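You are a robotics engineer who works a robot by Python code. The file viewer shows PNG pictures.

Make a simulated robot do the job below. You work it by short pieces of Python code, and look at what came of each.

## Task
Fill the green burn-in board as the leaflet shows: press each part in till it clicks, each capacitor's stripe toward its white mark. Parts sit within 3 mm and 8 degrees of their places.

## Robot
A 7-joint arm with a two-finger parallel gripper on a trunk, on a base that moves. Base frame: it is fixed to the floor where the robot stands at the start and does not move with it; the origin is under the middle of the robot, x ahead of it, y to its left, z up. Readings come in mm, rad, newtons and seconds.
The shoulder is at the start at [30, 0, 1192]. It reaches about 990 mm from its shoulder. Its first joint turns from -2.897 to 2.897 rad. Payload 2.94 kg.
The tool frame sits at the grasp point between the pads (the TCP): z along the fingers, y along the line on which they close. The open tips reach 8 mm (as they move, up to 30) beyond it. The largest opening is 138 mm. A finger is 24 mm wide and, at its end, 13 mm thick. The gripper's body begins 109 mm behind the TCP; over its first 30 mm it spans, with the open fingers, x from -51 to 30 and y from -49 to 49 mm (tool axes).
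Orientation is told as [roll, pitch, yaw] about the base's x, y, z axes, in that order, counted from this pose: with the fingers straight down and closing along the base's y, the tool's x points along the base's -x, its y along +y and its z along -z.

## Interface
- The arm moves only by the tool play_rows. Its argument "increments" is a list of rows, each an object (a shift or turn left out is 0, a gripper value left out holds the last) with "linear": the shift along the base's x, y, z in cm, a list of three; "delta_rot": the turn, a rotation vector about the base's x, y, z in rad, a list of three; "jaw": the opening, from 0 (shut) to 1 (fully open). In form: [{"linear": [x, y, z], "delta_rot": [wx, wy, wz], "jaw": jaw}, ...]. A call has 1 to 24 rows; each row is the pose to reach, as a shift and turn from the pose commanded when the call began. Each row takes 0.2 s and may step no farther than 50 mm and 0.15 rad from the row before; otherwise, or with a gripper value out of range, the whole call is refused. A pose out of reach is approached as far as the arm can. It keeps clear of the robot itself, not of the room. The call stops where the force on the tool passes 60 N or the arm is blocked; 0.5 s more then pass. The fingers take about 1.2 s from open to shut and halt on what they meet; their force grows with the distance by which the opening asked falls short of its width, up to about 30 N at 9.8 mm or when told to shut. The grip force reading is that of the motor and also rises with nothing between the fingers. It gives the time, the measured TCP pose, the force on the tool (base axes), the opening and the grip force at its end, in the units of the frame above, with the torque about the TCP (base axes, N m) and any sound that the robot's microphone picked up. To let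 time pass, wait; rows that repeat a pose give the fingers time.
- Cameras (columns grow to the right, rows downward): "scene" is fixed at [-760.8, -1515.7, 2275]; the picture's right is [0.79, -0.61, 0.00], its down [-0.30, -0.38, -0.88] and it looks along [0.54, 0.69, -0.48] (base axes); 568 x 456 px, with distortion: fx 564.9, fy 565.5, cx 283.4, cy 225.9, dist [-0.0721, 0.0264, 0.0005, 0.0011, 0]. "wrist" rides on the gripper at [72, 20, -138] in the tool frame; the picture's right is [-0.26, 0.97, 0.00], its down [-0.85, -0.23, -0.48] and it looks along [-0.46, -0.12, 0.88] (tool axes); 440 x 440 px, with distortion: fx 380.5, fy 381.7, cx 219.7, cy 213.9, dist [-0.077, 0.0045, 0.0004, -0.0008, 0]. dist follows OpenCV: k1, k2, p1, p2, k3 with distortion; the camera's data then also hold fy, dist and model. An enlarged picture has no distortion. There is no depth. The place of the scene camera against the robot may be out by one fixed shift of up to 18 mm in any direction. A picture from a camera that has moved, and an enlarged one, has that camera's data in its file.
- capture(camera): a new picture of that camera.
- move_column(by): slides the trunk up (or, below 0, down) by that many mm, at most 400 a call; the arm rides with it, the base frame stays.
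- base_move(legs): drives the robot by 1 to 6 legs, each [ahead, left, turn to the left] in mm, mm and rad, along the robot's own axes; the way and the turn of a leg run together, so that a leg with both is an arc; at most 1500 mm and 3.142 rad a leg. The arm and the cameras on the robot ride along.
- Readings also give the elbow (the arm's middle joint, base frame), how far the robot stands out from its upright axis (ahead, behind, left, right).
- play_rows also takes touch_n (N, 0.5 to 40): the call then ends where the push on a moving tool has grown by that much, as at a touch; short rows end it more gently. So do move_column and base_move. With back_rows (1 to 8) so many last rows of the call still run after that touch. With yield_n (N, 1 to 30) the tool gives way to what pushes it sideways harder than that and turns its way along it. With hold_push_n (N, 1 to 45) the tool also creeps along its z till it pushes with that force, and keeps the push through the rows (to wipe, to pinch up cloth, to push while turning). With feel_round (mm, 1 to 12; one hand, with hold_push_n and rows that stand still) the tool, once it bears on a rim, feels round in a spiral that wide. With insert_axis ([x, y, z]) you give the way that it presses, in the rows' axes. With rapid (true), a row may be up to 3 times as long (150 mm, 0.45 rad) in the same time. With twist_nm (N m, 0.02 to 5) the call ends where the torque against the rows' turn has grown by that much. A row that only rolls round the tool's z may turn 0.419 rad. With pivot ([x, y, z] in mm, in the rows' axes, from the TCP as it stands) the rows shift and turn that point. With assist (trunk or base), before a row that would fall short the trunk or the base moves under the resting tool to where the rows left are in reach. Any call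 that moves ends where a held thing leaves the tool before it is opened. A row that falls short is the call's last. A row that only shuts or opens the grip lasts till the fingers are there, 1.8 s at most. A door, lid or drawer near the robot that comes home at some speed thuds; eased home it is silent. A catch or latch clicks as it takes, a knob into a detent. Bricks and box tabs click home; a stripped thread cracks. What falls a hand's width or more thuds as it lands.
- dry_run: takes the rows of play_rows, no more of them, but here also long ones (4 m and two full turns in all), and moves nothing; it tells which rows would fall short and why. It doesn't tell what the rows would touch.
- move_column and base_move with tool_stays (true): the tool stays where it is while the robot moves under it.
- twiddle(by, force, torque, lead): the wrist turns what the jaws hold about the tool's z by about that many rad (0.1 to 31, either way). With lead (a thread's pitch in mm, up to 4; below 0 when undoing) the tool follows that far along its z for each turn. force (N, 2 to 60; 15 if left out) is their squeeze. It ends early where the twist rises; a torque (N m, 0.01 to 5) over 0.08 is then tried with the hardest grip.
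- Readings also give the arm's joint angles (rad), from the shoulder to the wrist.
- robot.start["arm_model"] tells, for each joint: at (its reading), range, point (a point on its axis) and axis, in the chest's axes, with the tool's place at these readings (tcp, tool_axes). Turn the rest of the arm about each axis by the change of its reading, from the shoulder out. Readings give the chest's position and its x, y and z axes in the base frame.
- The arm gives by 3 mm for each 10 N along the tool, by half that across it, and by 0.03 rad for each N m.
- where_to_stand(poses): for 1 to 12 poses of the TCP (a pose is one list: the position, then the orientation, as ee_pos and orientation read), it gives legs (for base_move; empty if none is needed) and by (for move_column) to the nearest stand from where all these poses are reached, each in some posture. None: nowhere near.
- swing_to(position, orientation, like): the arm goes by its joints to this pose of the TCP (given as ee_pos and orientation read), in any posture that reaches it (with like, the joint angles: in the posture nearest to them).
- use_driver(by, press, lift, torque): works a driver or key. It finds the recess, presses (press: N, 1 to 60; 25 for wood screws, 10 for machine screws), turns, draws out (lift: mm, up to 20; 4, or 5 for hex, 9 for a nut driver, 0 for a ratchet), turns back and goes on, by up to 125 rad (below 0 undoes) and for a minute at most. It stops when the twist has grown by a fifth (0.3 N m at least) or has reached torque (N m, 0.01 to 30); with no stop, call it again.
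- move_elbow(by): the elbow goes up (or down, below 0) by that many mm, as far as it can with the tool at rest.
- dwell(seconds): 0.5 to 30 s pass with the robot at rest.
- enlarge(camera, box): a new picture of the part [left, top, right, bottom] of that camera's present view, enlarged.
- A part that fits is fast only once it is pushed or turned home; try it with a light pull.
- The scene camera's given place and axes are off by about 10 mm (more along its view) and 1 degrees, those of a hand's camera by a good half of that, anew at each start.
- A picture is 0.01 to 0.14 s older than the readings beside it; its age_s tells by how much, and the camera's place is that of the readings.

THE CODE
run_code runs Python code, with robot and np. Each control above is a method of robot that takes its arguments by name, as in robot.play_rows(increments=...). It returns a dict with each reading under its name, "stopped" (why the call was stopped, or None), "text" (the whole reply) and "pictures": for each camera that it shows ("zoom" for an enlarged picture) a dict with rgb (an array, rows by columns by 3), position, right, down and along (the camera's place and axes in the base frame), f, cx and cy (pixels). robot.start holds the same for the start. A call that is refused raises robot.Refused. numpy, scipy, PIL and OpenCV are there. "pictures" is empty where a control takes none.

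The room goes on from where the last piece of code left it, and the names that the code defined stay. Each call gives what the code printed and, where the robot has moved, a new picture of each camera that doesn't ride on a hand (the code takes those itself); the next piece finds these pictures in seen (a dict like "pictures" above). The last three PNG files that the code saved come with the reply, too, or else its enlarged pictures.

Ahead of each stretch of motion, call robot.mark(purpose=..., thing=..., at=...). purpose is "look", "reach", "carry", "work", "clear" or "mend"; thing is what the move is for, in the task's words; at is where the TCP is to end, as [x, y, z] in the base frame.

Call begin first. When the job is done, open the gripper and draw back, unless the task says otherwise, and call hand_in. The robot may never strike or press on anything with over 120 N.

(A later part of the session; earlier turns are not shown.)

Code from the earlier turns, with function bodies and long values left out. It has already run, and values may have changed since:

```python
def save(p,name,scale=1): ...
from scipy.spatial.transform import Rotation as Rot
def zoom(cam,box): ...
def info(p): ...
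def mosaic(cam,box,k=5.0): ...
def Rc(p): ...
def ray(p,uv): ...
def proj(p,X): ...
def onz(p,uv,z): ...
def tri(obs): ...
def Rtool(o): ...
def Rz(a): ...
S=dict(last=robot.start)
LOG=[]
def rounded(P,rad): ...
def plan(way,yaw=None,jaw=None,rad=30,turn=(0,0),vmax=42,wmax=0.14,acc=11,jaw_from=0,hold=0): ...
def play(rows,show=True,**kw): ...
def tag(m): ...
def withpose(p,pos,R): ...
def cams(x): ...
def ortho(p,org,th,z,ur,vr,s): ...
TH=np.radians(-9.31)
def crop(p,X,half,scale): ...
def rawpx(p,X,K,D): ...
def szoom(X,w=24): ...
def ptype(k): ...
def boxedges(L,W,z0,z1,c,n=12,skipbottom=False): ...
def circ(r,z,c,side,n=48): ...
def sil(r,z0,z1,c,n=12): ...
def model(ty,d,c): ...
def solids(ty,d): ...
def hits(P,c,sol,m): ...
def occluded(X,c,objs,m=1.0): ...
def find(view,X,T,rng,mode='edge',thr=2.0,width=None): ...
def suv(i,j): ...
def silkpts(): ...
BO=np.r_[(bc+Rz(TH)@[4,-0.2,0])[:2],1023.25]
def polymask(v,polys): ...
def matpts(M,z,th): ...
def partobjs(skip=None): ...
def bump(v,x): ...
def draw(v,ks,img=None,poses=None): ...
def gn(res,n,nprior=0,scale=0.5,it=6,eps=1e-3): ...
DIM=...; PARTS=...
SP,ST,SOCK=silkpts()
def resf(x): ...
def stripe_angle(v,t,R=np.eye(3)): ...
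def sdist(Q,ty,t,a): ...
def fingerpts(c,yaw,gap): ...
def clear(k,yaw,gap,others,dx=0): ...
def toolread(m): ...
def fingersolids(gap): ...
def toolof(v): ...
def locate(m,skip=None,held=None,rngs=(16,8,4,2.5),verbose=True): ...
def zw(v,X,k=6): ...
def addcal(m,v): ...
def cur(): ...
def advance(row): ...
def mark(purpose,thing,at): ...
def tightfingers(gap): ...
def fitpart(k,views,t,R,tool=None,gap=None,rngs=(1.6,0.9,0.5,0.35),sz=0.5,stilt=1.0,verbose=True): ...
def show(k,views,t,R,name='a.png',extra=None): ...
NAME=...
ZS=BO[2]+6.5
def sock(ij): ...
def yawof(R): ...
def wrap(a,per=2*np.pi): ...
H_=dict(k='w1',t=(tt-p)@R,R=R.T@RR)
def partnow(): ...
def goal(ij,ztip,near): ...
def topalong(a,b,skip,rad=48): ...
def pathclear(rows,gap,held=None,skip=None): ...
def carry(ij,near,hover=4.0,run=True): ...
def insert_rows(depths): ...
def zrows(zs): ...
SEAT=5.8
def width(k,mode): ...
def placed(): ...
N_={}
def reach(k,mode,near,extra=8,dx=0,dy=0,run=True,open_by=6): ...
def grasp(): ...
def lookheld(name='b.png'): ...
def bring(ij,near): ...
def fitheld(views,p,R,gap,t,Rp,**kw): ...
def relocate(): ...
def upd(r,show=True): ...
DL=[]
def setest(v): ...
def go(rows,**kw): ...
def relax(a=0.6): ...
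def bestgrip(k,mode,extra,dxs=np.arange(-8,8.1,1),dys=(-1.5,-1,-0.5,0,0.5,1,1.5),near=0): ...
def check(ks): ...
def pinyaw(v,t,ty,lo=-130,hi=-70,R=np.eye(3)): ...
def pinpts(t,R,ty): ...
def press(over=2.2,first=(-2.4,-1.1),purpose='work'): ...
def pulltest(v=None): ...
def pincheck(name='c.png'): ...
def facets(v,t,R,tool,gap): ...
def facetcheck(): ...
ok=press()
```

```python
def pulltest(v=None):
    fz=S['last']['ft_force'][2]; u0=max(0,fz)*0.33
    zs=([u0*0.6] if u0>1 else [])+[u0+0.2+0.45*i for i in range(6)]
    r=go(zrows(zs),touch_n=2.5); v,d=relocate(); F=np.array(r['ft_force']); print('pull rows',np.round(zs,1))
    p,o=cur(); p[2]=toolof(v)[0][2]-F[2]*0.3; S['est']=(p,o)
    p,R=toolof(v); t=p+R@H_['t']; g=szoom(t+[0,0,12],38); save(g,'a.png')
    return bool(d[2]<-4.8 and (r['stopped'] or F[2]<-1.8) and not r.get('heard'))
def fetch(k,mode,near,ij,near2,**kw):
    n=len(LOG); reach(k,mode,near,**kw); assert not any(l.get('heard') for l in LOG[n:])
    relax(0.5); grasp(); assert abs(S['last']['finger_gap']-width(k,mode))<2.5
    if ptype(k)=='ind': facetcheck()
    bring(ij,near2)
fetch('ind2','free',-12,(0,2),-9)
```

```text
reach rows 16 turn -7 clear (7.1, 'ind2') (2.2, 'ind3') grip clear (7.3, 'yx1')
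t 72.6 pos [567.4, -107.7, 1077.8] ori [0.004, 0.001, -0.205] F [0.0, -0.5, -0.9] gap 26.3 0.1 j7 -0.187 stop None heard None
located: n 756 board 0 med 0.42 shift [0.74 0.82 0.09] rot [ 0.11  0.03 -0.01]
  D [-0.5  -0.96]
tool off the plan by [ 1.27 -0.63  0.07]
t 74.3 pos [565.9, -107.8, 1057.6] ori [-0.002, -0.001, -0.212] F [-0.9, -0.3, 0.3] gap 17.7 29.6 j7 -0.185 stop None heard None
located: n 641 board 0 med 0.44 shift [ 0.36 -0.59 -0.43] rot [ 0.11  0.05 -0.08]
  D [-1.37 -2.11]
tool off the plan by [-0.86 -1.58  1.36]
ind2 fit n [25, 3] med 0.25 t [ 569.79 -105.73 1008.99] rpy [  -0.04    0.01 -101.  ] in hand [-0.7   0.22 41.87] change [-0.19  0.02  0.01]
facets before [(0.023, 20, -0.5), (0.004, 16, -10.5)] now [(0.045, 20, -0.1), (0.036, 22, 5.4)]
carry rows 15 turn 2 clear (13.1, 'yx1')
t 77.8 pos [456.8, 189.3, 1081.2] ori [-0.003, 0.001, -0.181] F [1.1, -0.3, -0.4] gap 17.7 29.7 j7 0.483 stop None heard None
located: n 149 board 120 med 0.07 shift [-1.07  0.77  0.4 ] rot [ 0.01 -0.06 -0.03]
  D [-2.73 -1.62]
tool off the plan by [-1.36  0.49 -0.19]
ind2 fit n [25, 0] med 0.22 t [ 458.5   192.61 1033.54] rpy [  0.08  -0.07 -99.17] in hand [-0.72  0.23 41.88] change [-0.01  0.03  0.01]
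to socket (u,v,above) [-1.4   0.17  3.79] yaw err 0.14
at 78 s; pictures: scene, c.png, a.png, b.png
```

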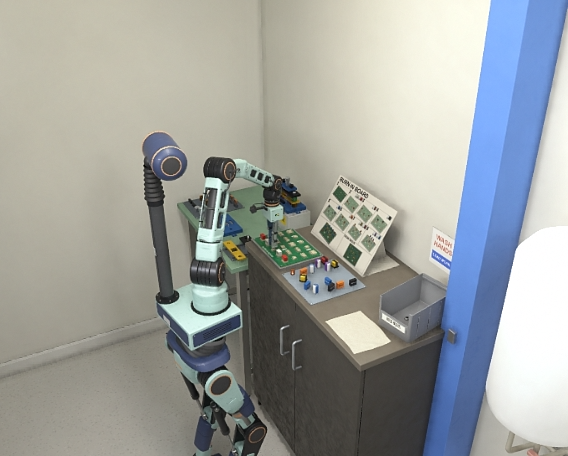

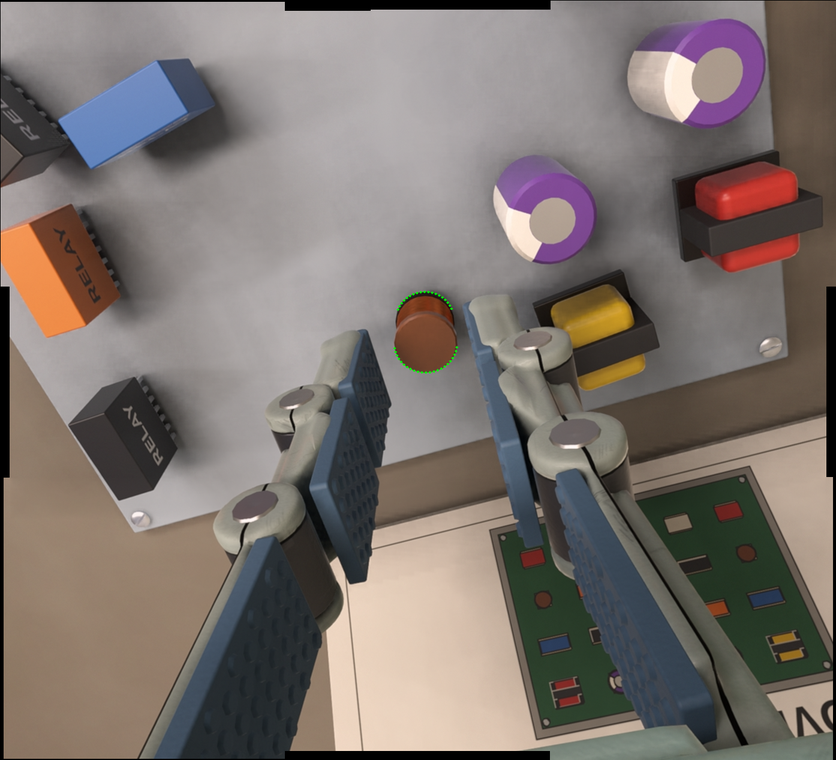

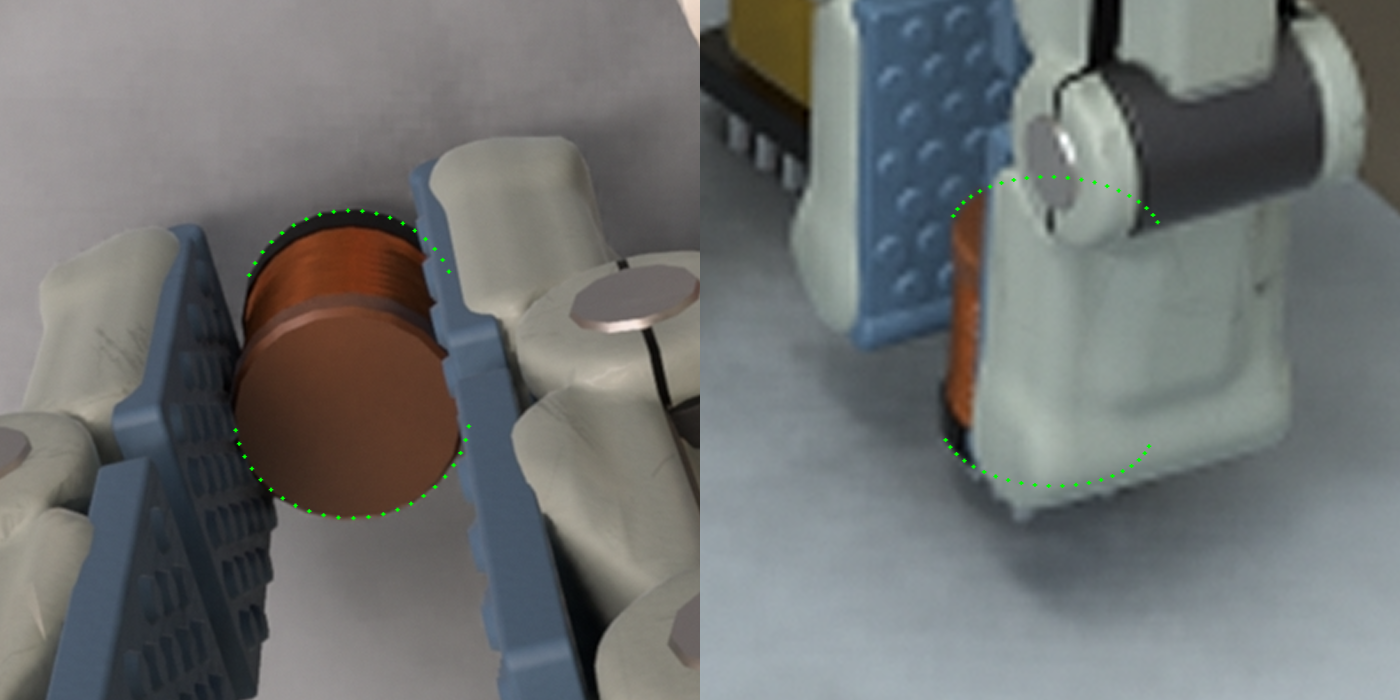

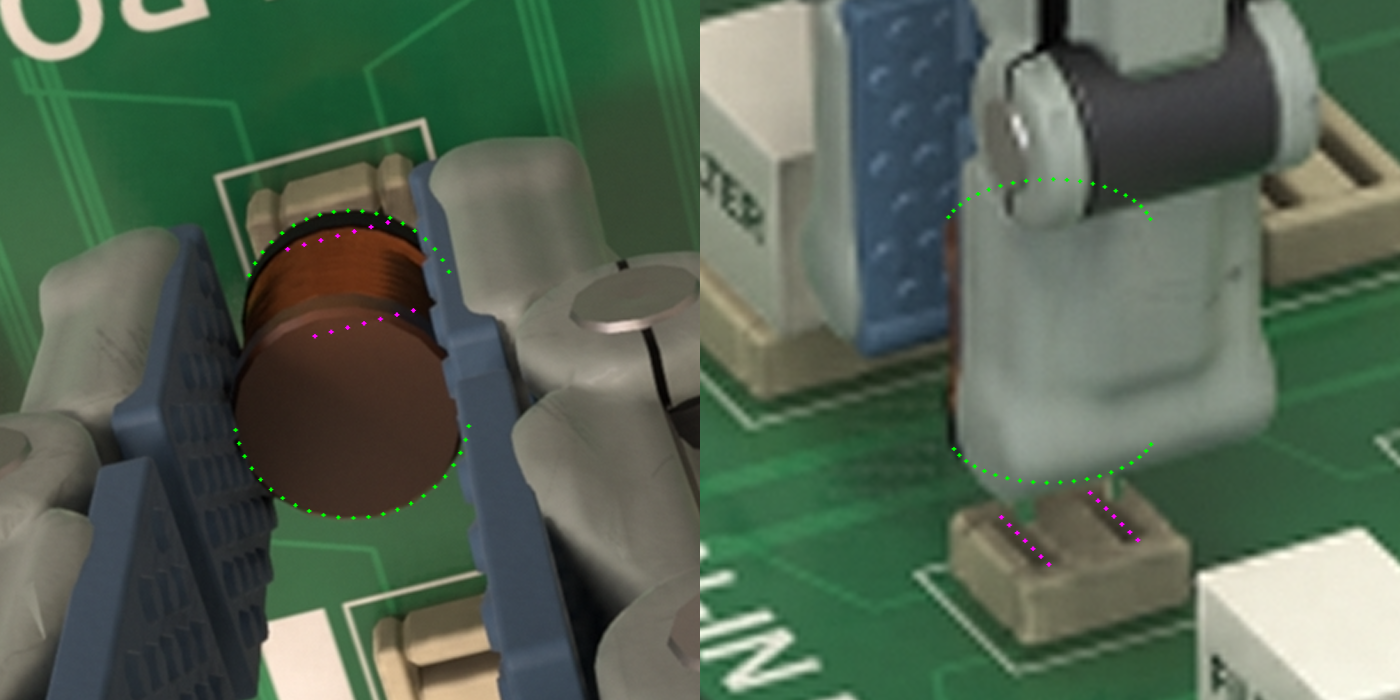

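```python
def relax(a=0.4):
    p,o=cur(); base=lambda y: np.array([np.interp(y,[-120,200],[0,-1.1]),0])
    mean=np.mean([d[3][:2]-base(d[1][1]) for d in DL[-6:]],0)+base(p[1]); d=np.r_[-a*(S['D'][:2]-mean),0]
    S['est']=(p+d,o); S['D']=S['D']+d
relax(); ok=press(); print(ok)
if ok and LOG[-1]['t']-LOG[-2]['t']>1.05: fetch('ind1','free',-10,(1,4),-9)
```

```text
t 79.6 pos [457.3, 190.2, 1071.0] ori [-0.003, 0.001, -0.181] F [-0.6, 0.6, 7.3] gap 17.7 29.4 j7 0.478 stop None heard snap
part to socket (u,v,above) [ 0.1   0.04 -5.72] n 130
t 81.2 pos [457.4, 190.3, 1070.9] ori [-0.005, 0.001, -0.181] F [-0.1, -0.2, 0.1] gap 17.7 29.5 j7 0.478 stop stopped in row 5: the force on the tool changed by as much as was asked; the commanded pose now lies on the row's line, as far along as the tool got heard None
part to socket (u,v,above) [ 0.09  0.12 -5.77] n 130
pull rows [1.4 2.6 3.1 3.5 4.  4.4 4.9]
True
reach rows 11 turn 1 clear (7.1, 'ind1') (2.3, 'ind2') grip clear (9.9, 'or1')
t 84.2 pos [417.9, 0.1, 1077.1] ori [0.002, -0.001, -0.18] F [0.2, 0.7, 1.0] gap 26.4 0.1 j7 0.084 stop None heard None
located: n 553 board 38 med 0.40 shift [-0.93  0.77 -0.2 ] rot [-0.03 -0.12 -0.01]
  D [-1.1  -2.03]
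tool off the plan by [ 1.4  -0.57 -0.12]
t 86.1 pos [415.4, 0.3, 1055.0] ori [-0.001, -0.002, -0.168] F [0.4, 0.4, 0.0] gap 17.3 30.1 j7 0.056 stop None heard None
located: n 308 board 36 med 0.45 shift [-0.38  0.07  0.17] rot [ 0.14 -0.11 -0.05]
  D [-2.   -2.03]
tool off the plan by [-0.68 -0.29  0.32]
ind1 fit n [25, 1] med 0.25 t [ 418.78    3.21 1009.02] rpy [ -0.12   0.05 -97.  ] in hand [-0.46  0.14 40.8 ] change [ 0.01 -0.06 -0.02]
facets before [(0.025, 20, -2.6), (0.003, 22, 1.8)] now [(0.044, 22, 3.8), (0.044, 20, -1.6)]
carry rows 10 turn -2 clear (10.4, 'or1')
t 88.6 pos [487.8, 78.9, 1079.8] ori [0.0, 0.004, -0.205] F [-0.8, 0.2, -0.2] gap 17.3 30.3 j7 0.23 stop None heard None
located: n 292 board 115 med 0.17 shift [-1.59  1.14  0.33] rot [ 0.07 -0.01 -0.03]
  D [-1.27 -1.52]
tool off the plan by [ 0.73  0.51 -0.54]
ind1 fit n [23, 0] med 0.46 t [ 488.95   82.71 1033.22] rpy [ -0.45  -0.   -99.11] in hand [-0.42  0.15 40.79] change [ 0.04 -0.05 -0.01]
to socket (u,v,above) [0.43 0.65 3.47] yaw err 0.20
at 89 s; pictures: scene, c.png, a.png, b.png
```

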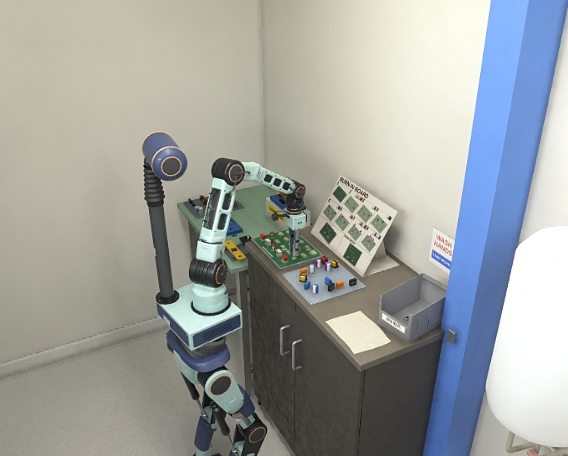

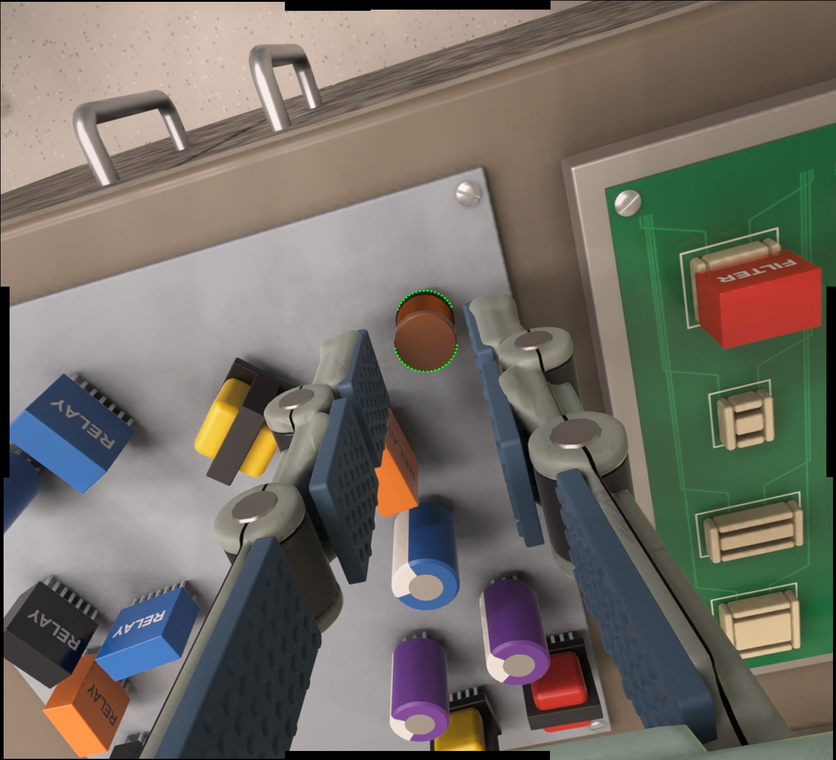

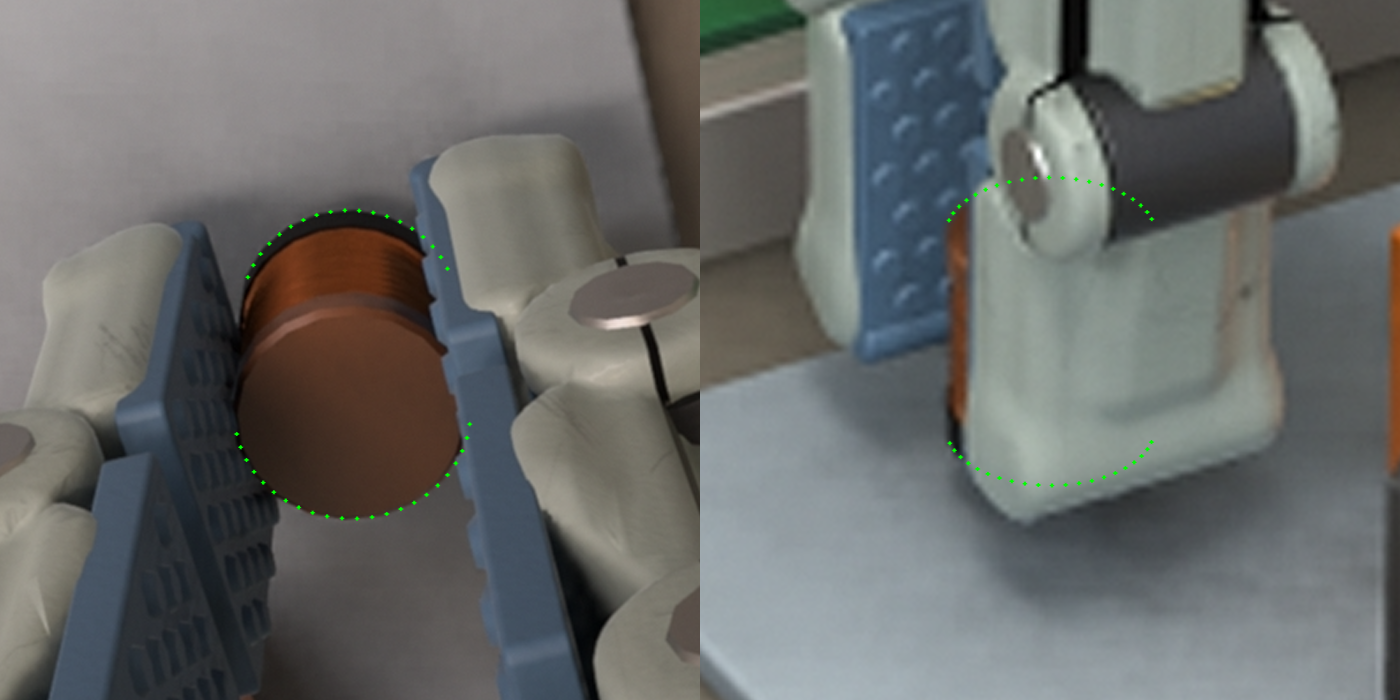

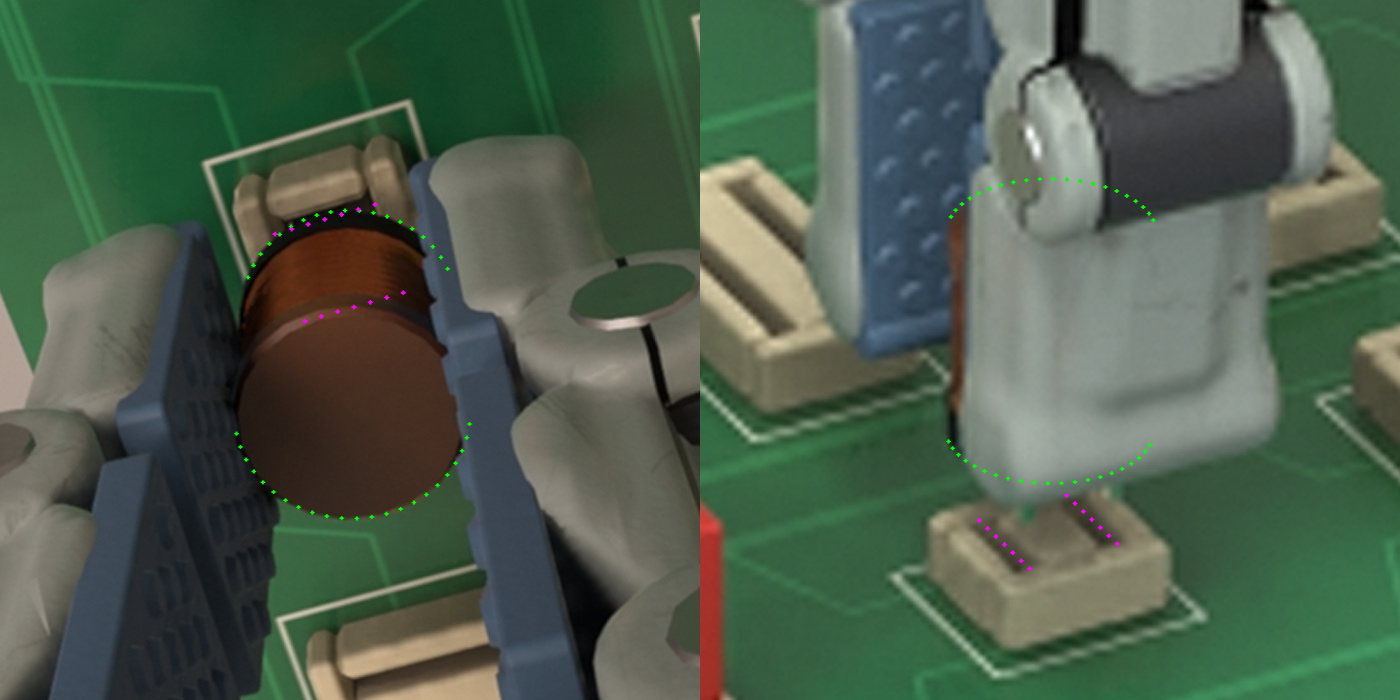

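```python
H_['R']=H_['R']@Rz(np.radians(-1))
relax(); ok=press(); print(ok)
bestgrip('k1','wide',7,dxs=np.arange(-6,3,1.),dys=(0,),near=13); bestgrip('k2','ends',8,dxs=[0],dys=(0,),near=80)
```

```text
t 90.2 pos [485.2, 79.9, 1071.1] ori [-0.003, 0.0, -0.197] F [-2.1, 0.6, 5.2] gap 17.3 29.8 j7 0.223 stop None heard snap
part to socket (u,v,above) [-0.07  0.22 -5.45] n 280
t 91.8 pos [485.2, 79.9, 1071.1] ori [-0.003, 0.0, -0.197] F [-0.6, -0.1, -0.7] gap 17.3 29.9 j7 0.225 stop stopped in row 5: the force on the tool changed by as much as was asked; the commanded pose now lies on the row's line, as far along as the tool got heard None
part to socket (u,v,above) [-0.07  0.22 -5.46] n 280
pull rows [1.  1.9 2.4 2.8 3.3 3.7 4.2]
True
k1 wide yaw 13 7 [(-6.0, ((3.5, 'k1'), 0)), (-5.0, ((3.5, 'k1'), 0)), (-4.0, ((3.5, 'k1'), 0)), (-3.0, ((3.5, 'k1'), 0)), (-2.0, ((3.5, 'k1'), 0)), (-1.0, ((3.5, 'k1'), 0)), (0.0, ((2.7, 'b2'), 0)), (1.0, ((1.7, 'b2'), 0)), (2.0, ((0.8, 'b2'), 0))]
k2 ends yaw 82 8 [(0.0, ((4.0, 'k2'), 0))]
at 92 s; pictures: scene, a.png
```

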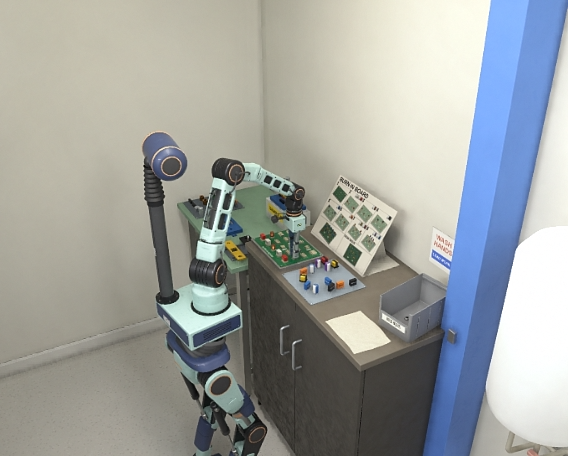

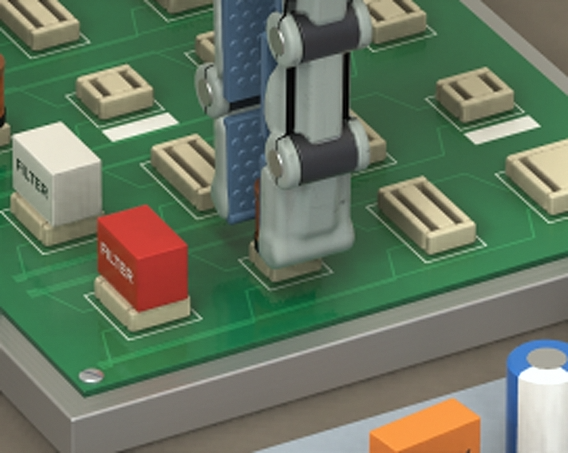

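```python
fetch('k1','wide',13,(1,1),80,dx=-2.5)
```

```text
reach rows 13 turn 24 clear (7.9, 'b2') (2.4, 'ind1') grip clear (5.2, 'b2')
t 95.3 pos [462.3, -178.2, 1080.4] ori [0.0, -0.002, 0.229] F [0.2, -0.5, 0.0] gap 20.5 0.1 j7 -0.784 stop None heard None
located: n 445 board 0 med 0.47 shift [ 0.62 -0.34  0.87] rot [ 0.09  0.01 -0.06]
  D [-0.63 -1.03]
tool off the plan by [ 0.82  0.57 -0.75]
t 97.1 pos [462.5, -179.8, 1060.0] ori [-0.006, 0.005, 0.236] F [0.0, 0.3, -0.5] gap 12.9 29.6 j7 -0.796 stop None heard None
located: n 262 board 0 med 0.36 shift [0.   0.31 0.12] rot [ 0.14 -0.04  0.03]
  D [-1.   -0.71]
tool off the plan by [-0.15  0.66  0.75]
k1 fit n [29, 29] med 0.12 t [ 467.04 -176.6  1009.08] rpy [ 0.03  1.05 14.25] in hand [-2.3   0.17 44.66] change [ 0.35 -0.03 -0.08]
carry rows 17 turn 66 clear (5.3, 'b2')
t 100.9 pos [511.0, 231.1, 1083.9] ori [0.0, -0.002, 1.398] F [0.2, -0.2, -0.1] gap 12.9 30.0 j7 -0.976 stop None heard None
located: n 165 board 165 med 0.11 shift [-1.36  1.28 -0.08] rot [ 0.02  0.09 -0.02]
  D [-2.09 -0.22]
tool off the plan by [-1.09  0.49 -0.64]
k1 fit n [29, 29] med 0.16 t [ 512.48  236.75 1032.95] rpy [ 0.27  0.69 80.26] in hand [-2.37  0.22 44.82] change [-0.07  0.02  0.16]
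to socket (u,v,above) [-1.27  0.47  3.2 ] yaw err -0.43
at 101 s; pictures: scene, c.png, a.png, b.png
```

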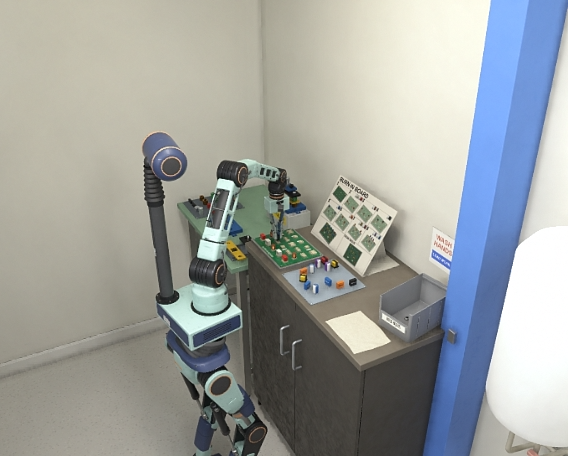

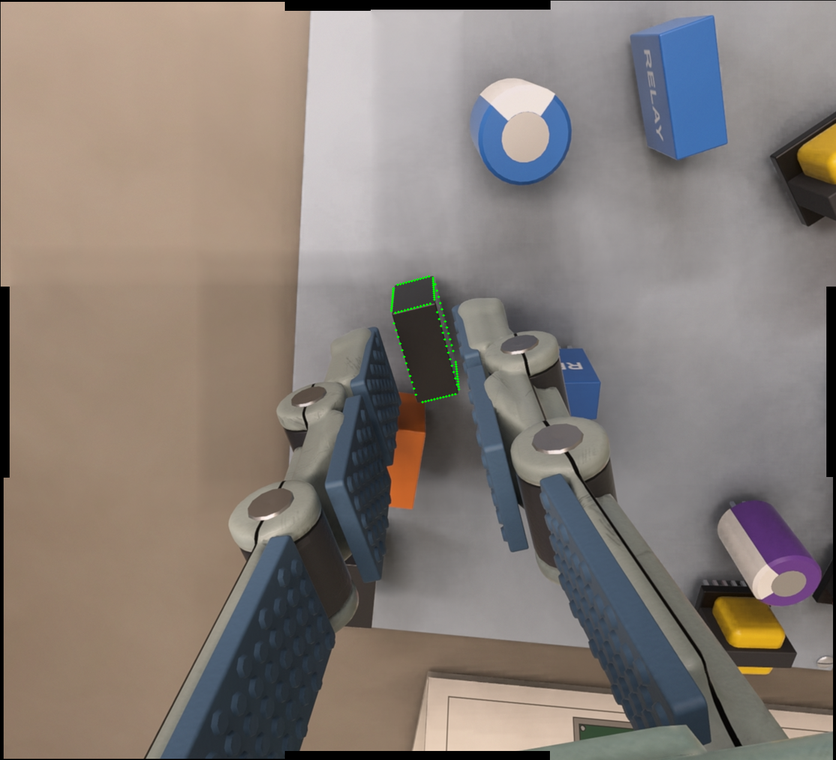

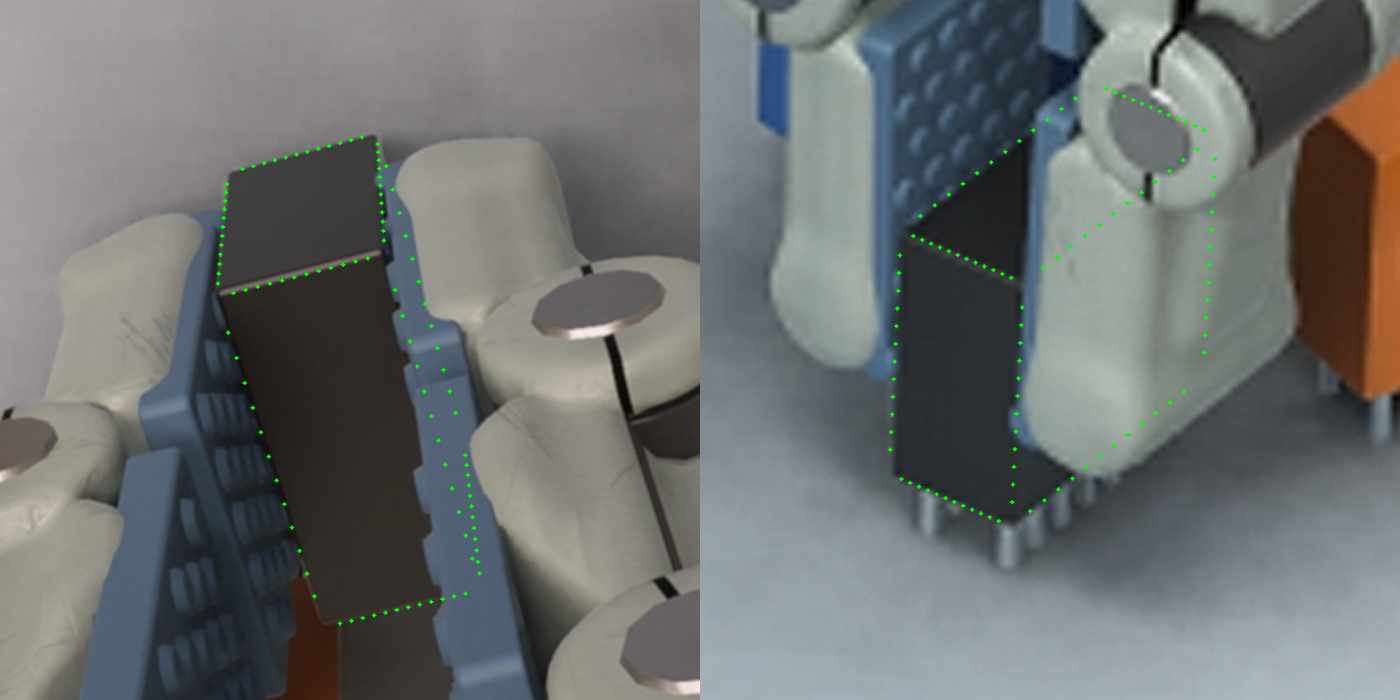

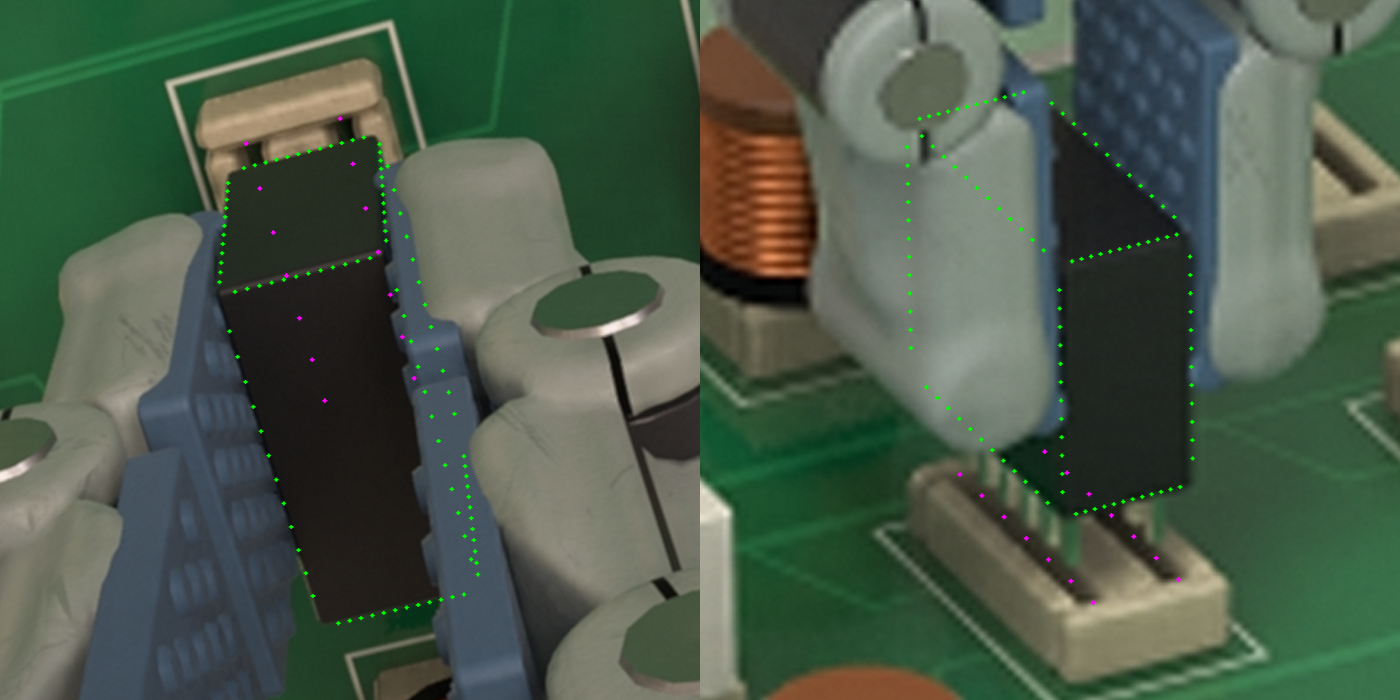

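```python
def fitheld(views,p,R,gap,t,Rp,sz=0.1,verbose=True):
    k=H_['k']; ty=ptype(k); d=DIM[ty]; rnd=ty in('cap','ind'); t0=(t-p)@R; t0[1]=0.3; t=p+R@t0; Rp0=Rp.copy()
    objs=partobjs(k)+[(BO,Rz(TH),SOCK)]; fo=[(p+R@[0,0.3,0],R,tightfingers(gap))]
    for rg in (1.2,0.7,0.4,0.3):
        ob=[]
        for v in views:
            c=v['position']; pm=v['f']/np.linalg.norm(c-t); P,T,vis=model(ty,d,(c-t)@Rp); X=P@Rp.T+t
            m,n,ok=find(v,X,T@Rp.T,max(2,rg*pm),thr=1.5); ok&=vis&~occluded(X,c,objs,0.35)&~occluded(X,c,fo,0.8)&~occluded(X,c,[(t,Rp,solids(ty,d))],-0.2)
            w=np.full(len(P),1.0 if pm<6 else 5/pm)
            if not rnd:   # inner (bevel-lit) edges count less than outline edges
                s=np.cross(T@Rp.T,X-c); s/=np.linalg.norm(s,axis=1)[:,None]; far=X+(X-c)*0.25; me=[(t,Rp,solids(ty,d))]
                w=np.where(occluded(far+0.6*s,c,me,0)&occluded(far-0.6*s,c,me,0),w*0.3,w)
            ob.append((v,P[ok],m[ok],n[ok],w[ok]))
        def pose(x): return t+x[:3],Rot.from_rotvec(np.radians(x[3:])).as_matrix()@Rp
        def res(x):
            tt,RR=pose(x); e=np.degrees(Rot.from_matrix(RR@Rp0.T).as_rotvec())@R
            return np.concatenate([((proj(v,P@RR.T+tt)-m)*n).sum(1)*w for v,P,m,n,w in ob if len(P)]+[((tt-p)@R-t0)*[1,12,1/sz],e*[6,3,30 if rnd else 1.0]])
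        x,r,H=gn(res,6,6,max(0.5,rg),it=3); t,Rp=pose(x)
    if verbose: print(k,'fit n',[len(o[1]) for o in ob],'med %.2f'%np.median(np.abs(r[:-6])),'t',t,'rpy',Rot.from_matrix(Rp).as_euler('xyz',degrees=True),'in hand',(t-p)@R,'change',(t-p)@R-t0)
    return t,Rp
p,R=toolof(H_['v']); t,Rp=partnow(); t2,R2=fitheld(H_['views'],p,R,12.9,t,Rz(yawof(Rp))); H_.update(t=(t2-p)@R,R=R.T@R2)
relax(); ok=press(); print(ok)
if ok: fetch('k2','ends',82,(2,3),-9)
```

```text
k1 fit n [30, 29] med 0.26 t [ 512.56  236.9  1032.89] rpy [-0.   -0.16 80.22] in hand [-2.53  0.3  44.88] change [-0.16  0.    0.06]
t 102.6 pos [512.9, 231.2, 1077.3] ori [-0.001, -0.004, 1.405] F [-0.1, 0.0, 8.0] gap 12.9 29.3 j7 -0.988 stop None heard None
part to socket (u,v,above) [-0.12  0.02 -2.86] n 164
False
at 103 s; pictures: scene, b.png
```

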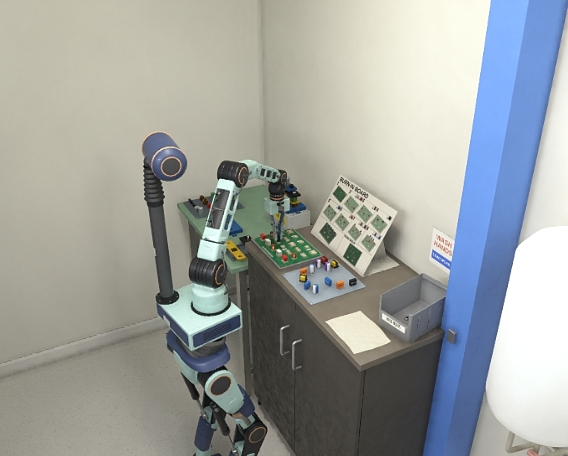

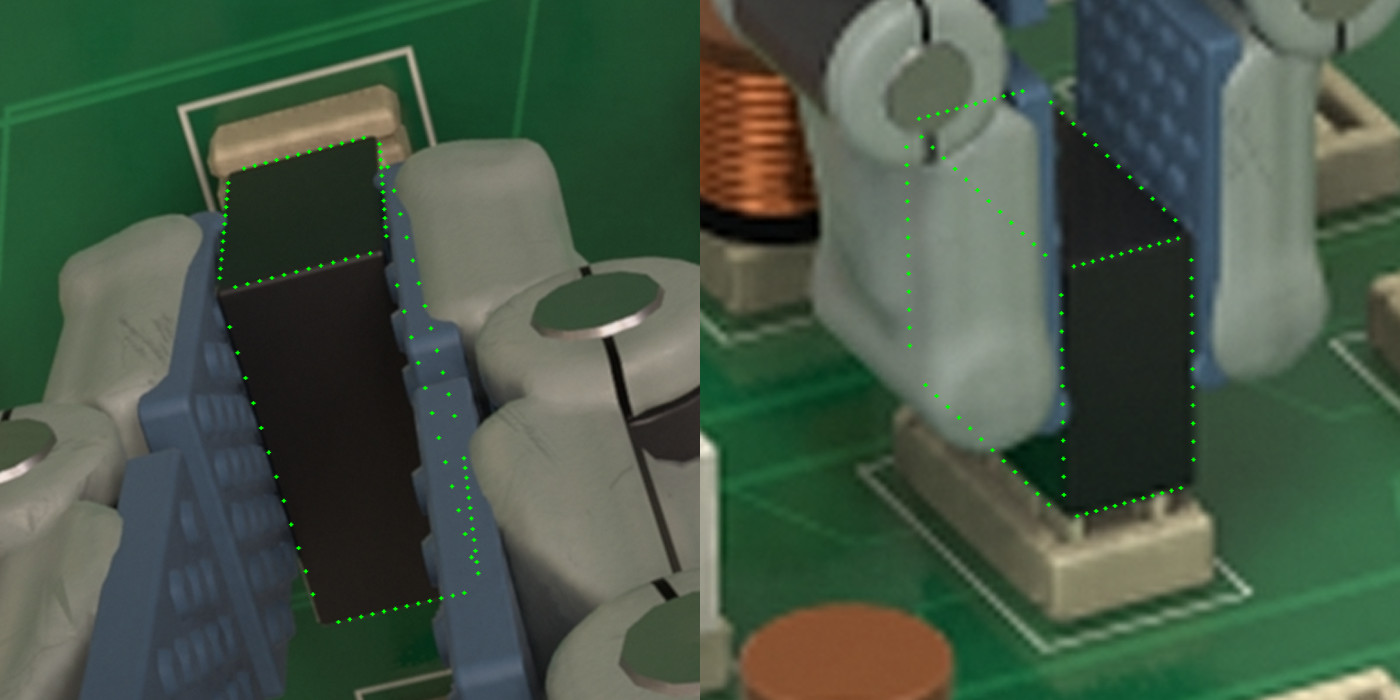

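```python
mark('work','black relay',cur()[0]-[0,0,3])
r=go(zrows([-1.2,-2.4,-3.5]),touch_n=14); v,d=relocate()
if r.get('heard')=='snap' and d[2]<-4.8: ok=pulltest(); print(ok)
```

```text
t 103.5 pos [512.2, 231.5, 1075.1] ori [-0.001, -0.004, 1.405] F [-1.3, 0.0, 10.0] gap 12.9 29.8 j7 -0.986 stop None heard snap
part to socket (u,v,above) [-0.12  0.14 -5.69] n 161
t 105.2 pos [512.3, 231.6, 1075.1] ori [0.001, 0.0, 1.408] F [0.3, -0.2, -3.4] gap 12.9 29.9 j7 -0.984 stop None heard None
part to socket (u,v,above) [-0.14  0.14 -5.71] n 161
pull rows [2.  3.5 4.  4.4 4.9 5.3 5.8]
True
at 105 s; pictures: scene, a.png
```

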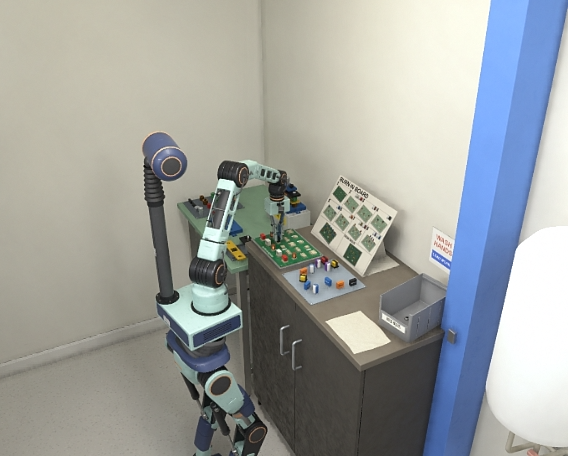

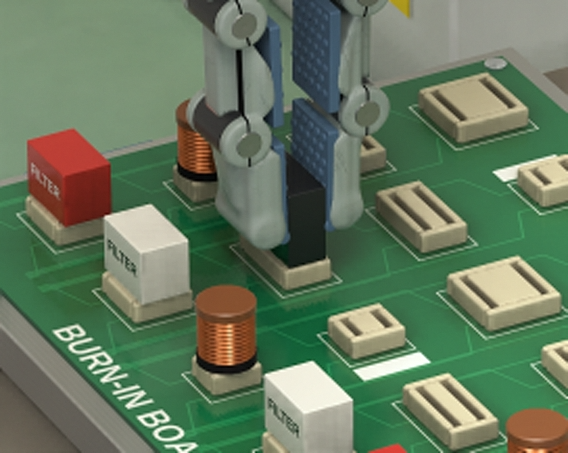

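```python
def press(over=4.8,first=(-2.4,-1.1),purpose='work'):
    k=H_['k']; mark(purpose,NAME[k],goal(H_['ij'],ZS-SEAT,cur()[1][2])[0])
    r=go(insert_rows(list(first)+[0.2,2.4,5,7.4,9.3,SEAT+over]),touch_n=20); heard=r.get('heard')
    v,d=relocate()
    if not heard and d[2]<-2 and not r['stopped']:
        r=go(zrows([-1.2,-2.4,-3.5]),touch_n=12); heard=r.get('heard'); v,d=relocate()
    p,R=toolof(v)
    if heard!='snap' or d[2]>-4.8:
        t=p+R@H_['t']; show(k,[zw(v,t+[0,0,15],3.5),szoom(t+[0,0,12],38)],t,R@H_['R'],'b.png'); return False
    mark('work',NAME[k],p); return pulltest(v)
fetch('k2','ends',82,(2,3),-9)
```

```text
reach rows 17 turn 1 clear (6.7, 'w1') (3.0, 'k1') grip clear (8.4, 'or2')
t 109.7 pos [556.9, -206.2, 1082.2] ori [-0.007, 0.003, 1.426] F [0.2, 0.7, 0.2] gap 37.4 0.1 j7 -1.878 stop None heard None
located: n 292 board 0 med 0.28 shift [-0.15  2.13  0.63] rot [-0.13  0.09 -0.01]
  D [-0.61  0.07]
tool off the plan by [1.44 0.7  0.24]
t 111.5 pos [556.2, -206.9, 1056.7] ori [0.003, 0.001, 1.435] F [0.1, 0.4, -0.7] gap 28.9 30.0 j7 -1.892 stop None heard None
located: n 146 board 0 med 0.29 shift [-0.07  1.75  0.29] rot [-0.04  0.01 -0.04]
  D [-0.84 -0.34]
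tool off the plan by [-0.09  0.08 -1.62]
k2 fit n [36, 24] med 0.22 t [ 558.07 -204.   1008.97] rpy [-0.03  0.01 -7.59] in hand [ 0.15  0.31 42.41] change [0.09 0.01 0.03]
carry rows 17 turn -92 clear (12.2, 'or2')
t 115.2 pos [540.4, 121.7, 1082.7] ori [0.003, 0.004, -0.162] F [0.8, 0.5, -0.6] gap 28.9 29.8 j7 0.215 stop None heard None
located: n 394 board 162 med 0.20 shift [-0.13  0.46  0.26] rot [ 0.05  0.04 -0.12]
  D [-0.33 -1.5 ]
tool off the plan by [ 0.51 -1.16 -0.01]
k2 fit n [36, 12] med 0.11 t [ 542.62  125.02 1033.74] rpy [ -0.28   0.1  -99.07] in hand [ 0.13  0.3  42.42] change [-0.01 -0.    0.  ]
to socket (u,v,above) [ 0.55 -0.92  3.99] yaw err 0.24
at 115 s; pictures: scene, c.png, a.png, b.png
```

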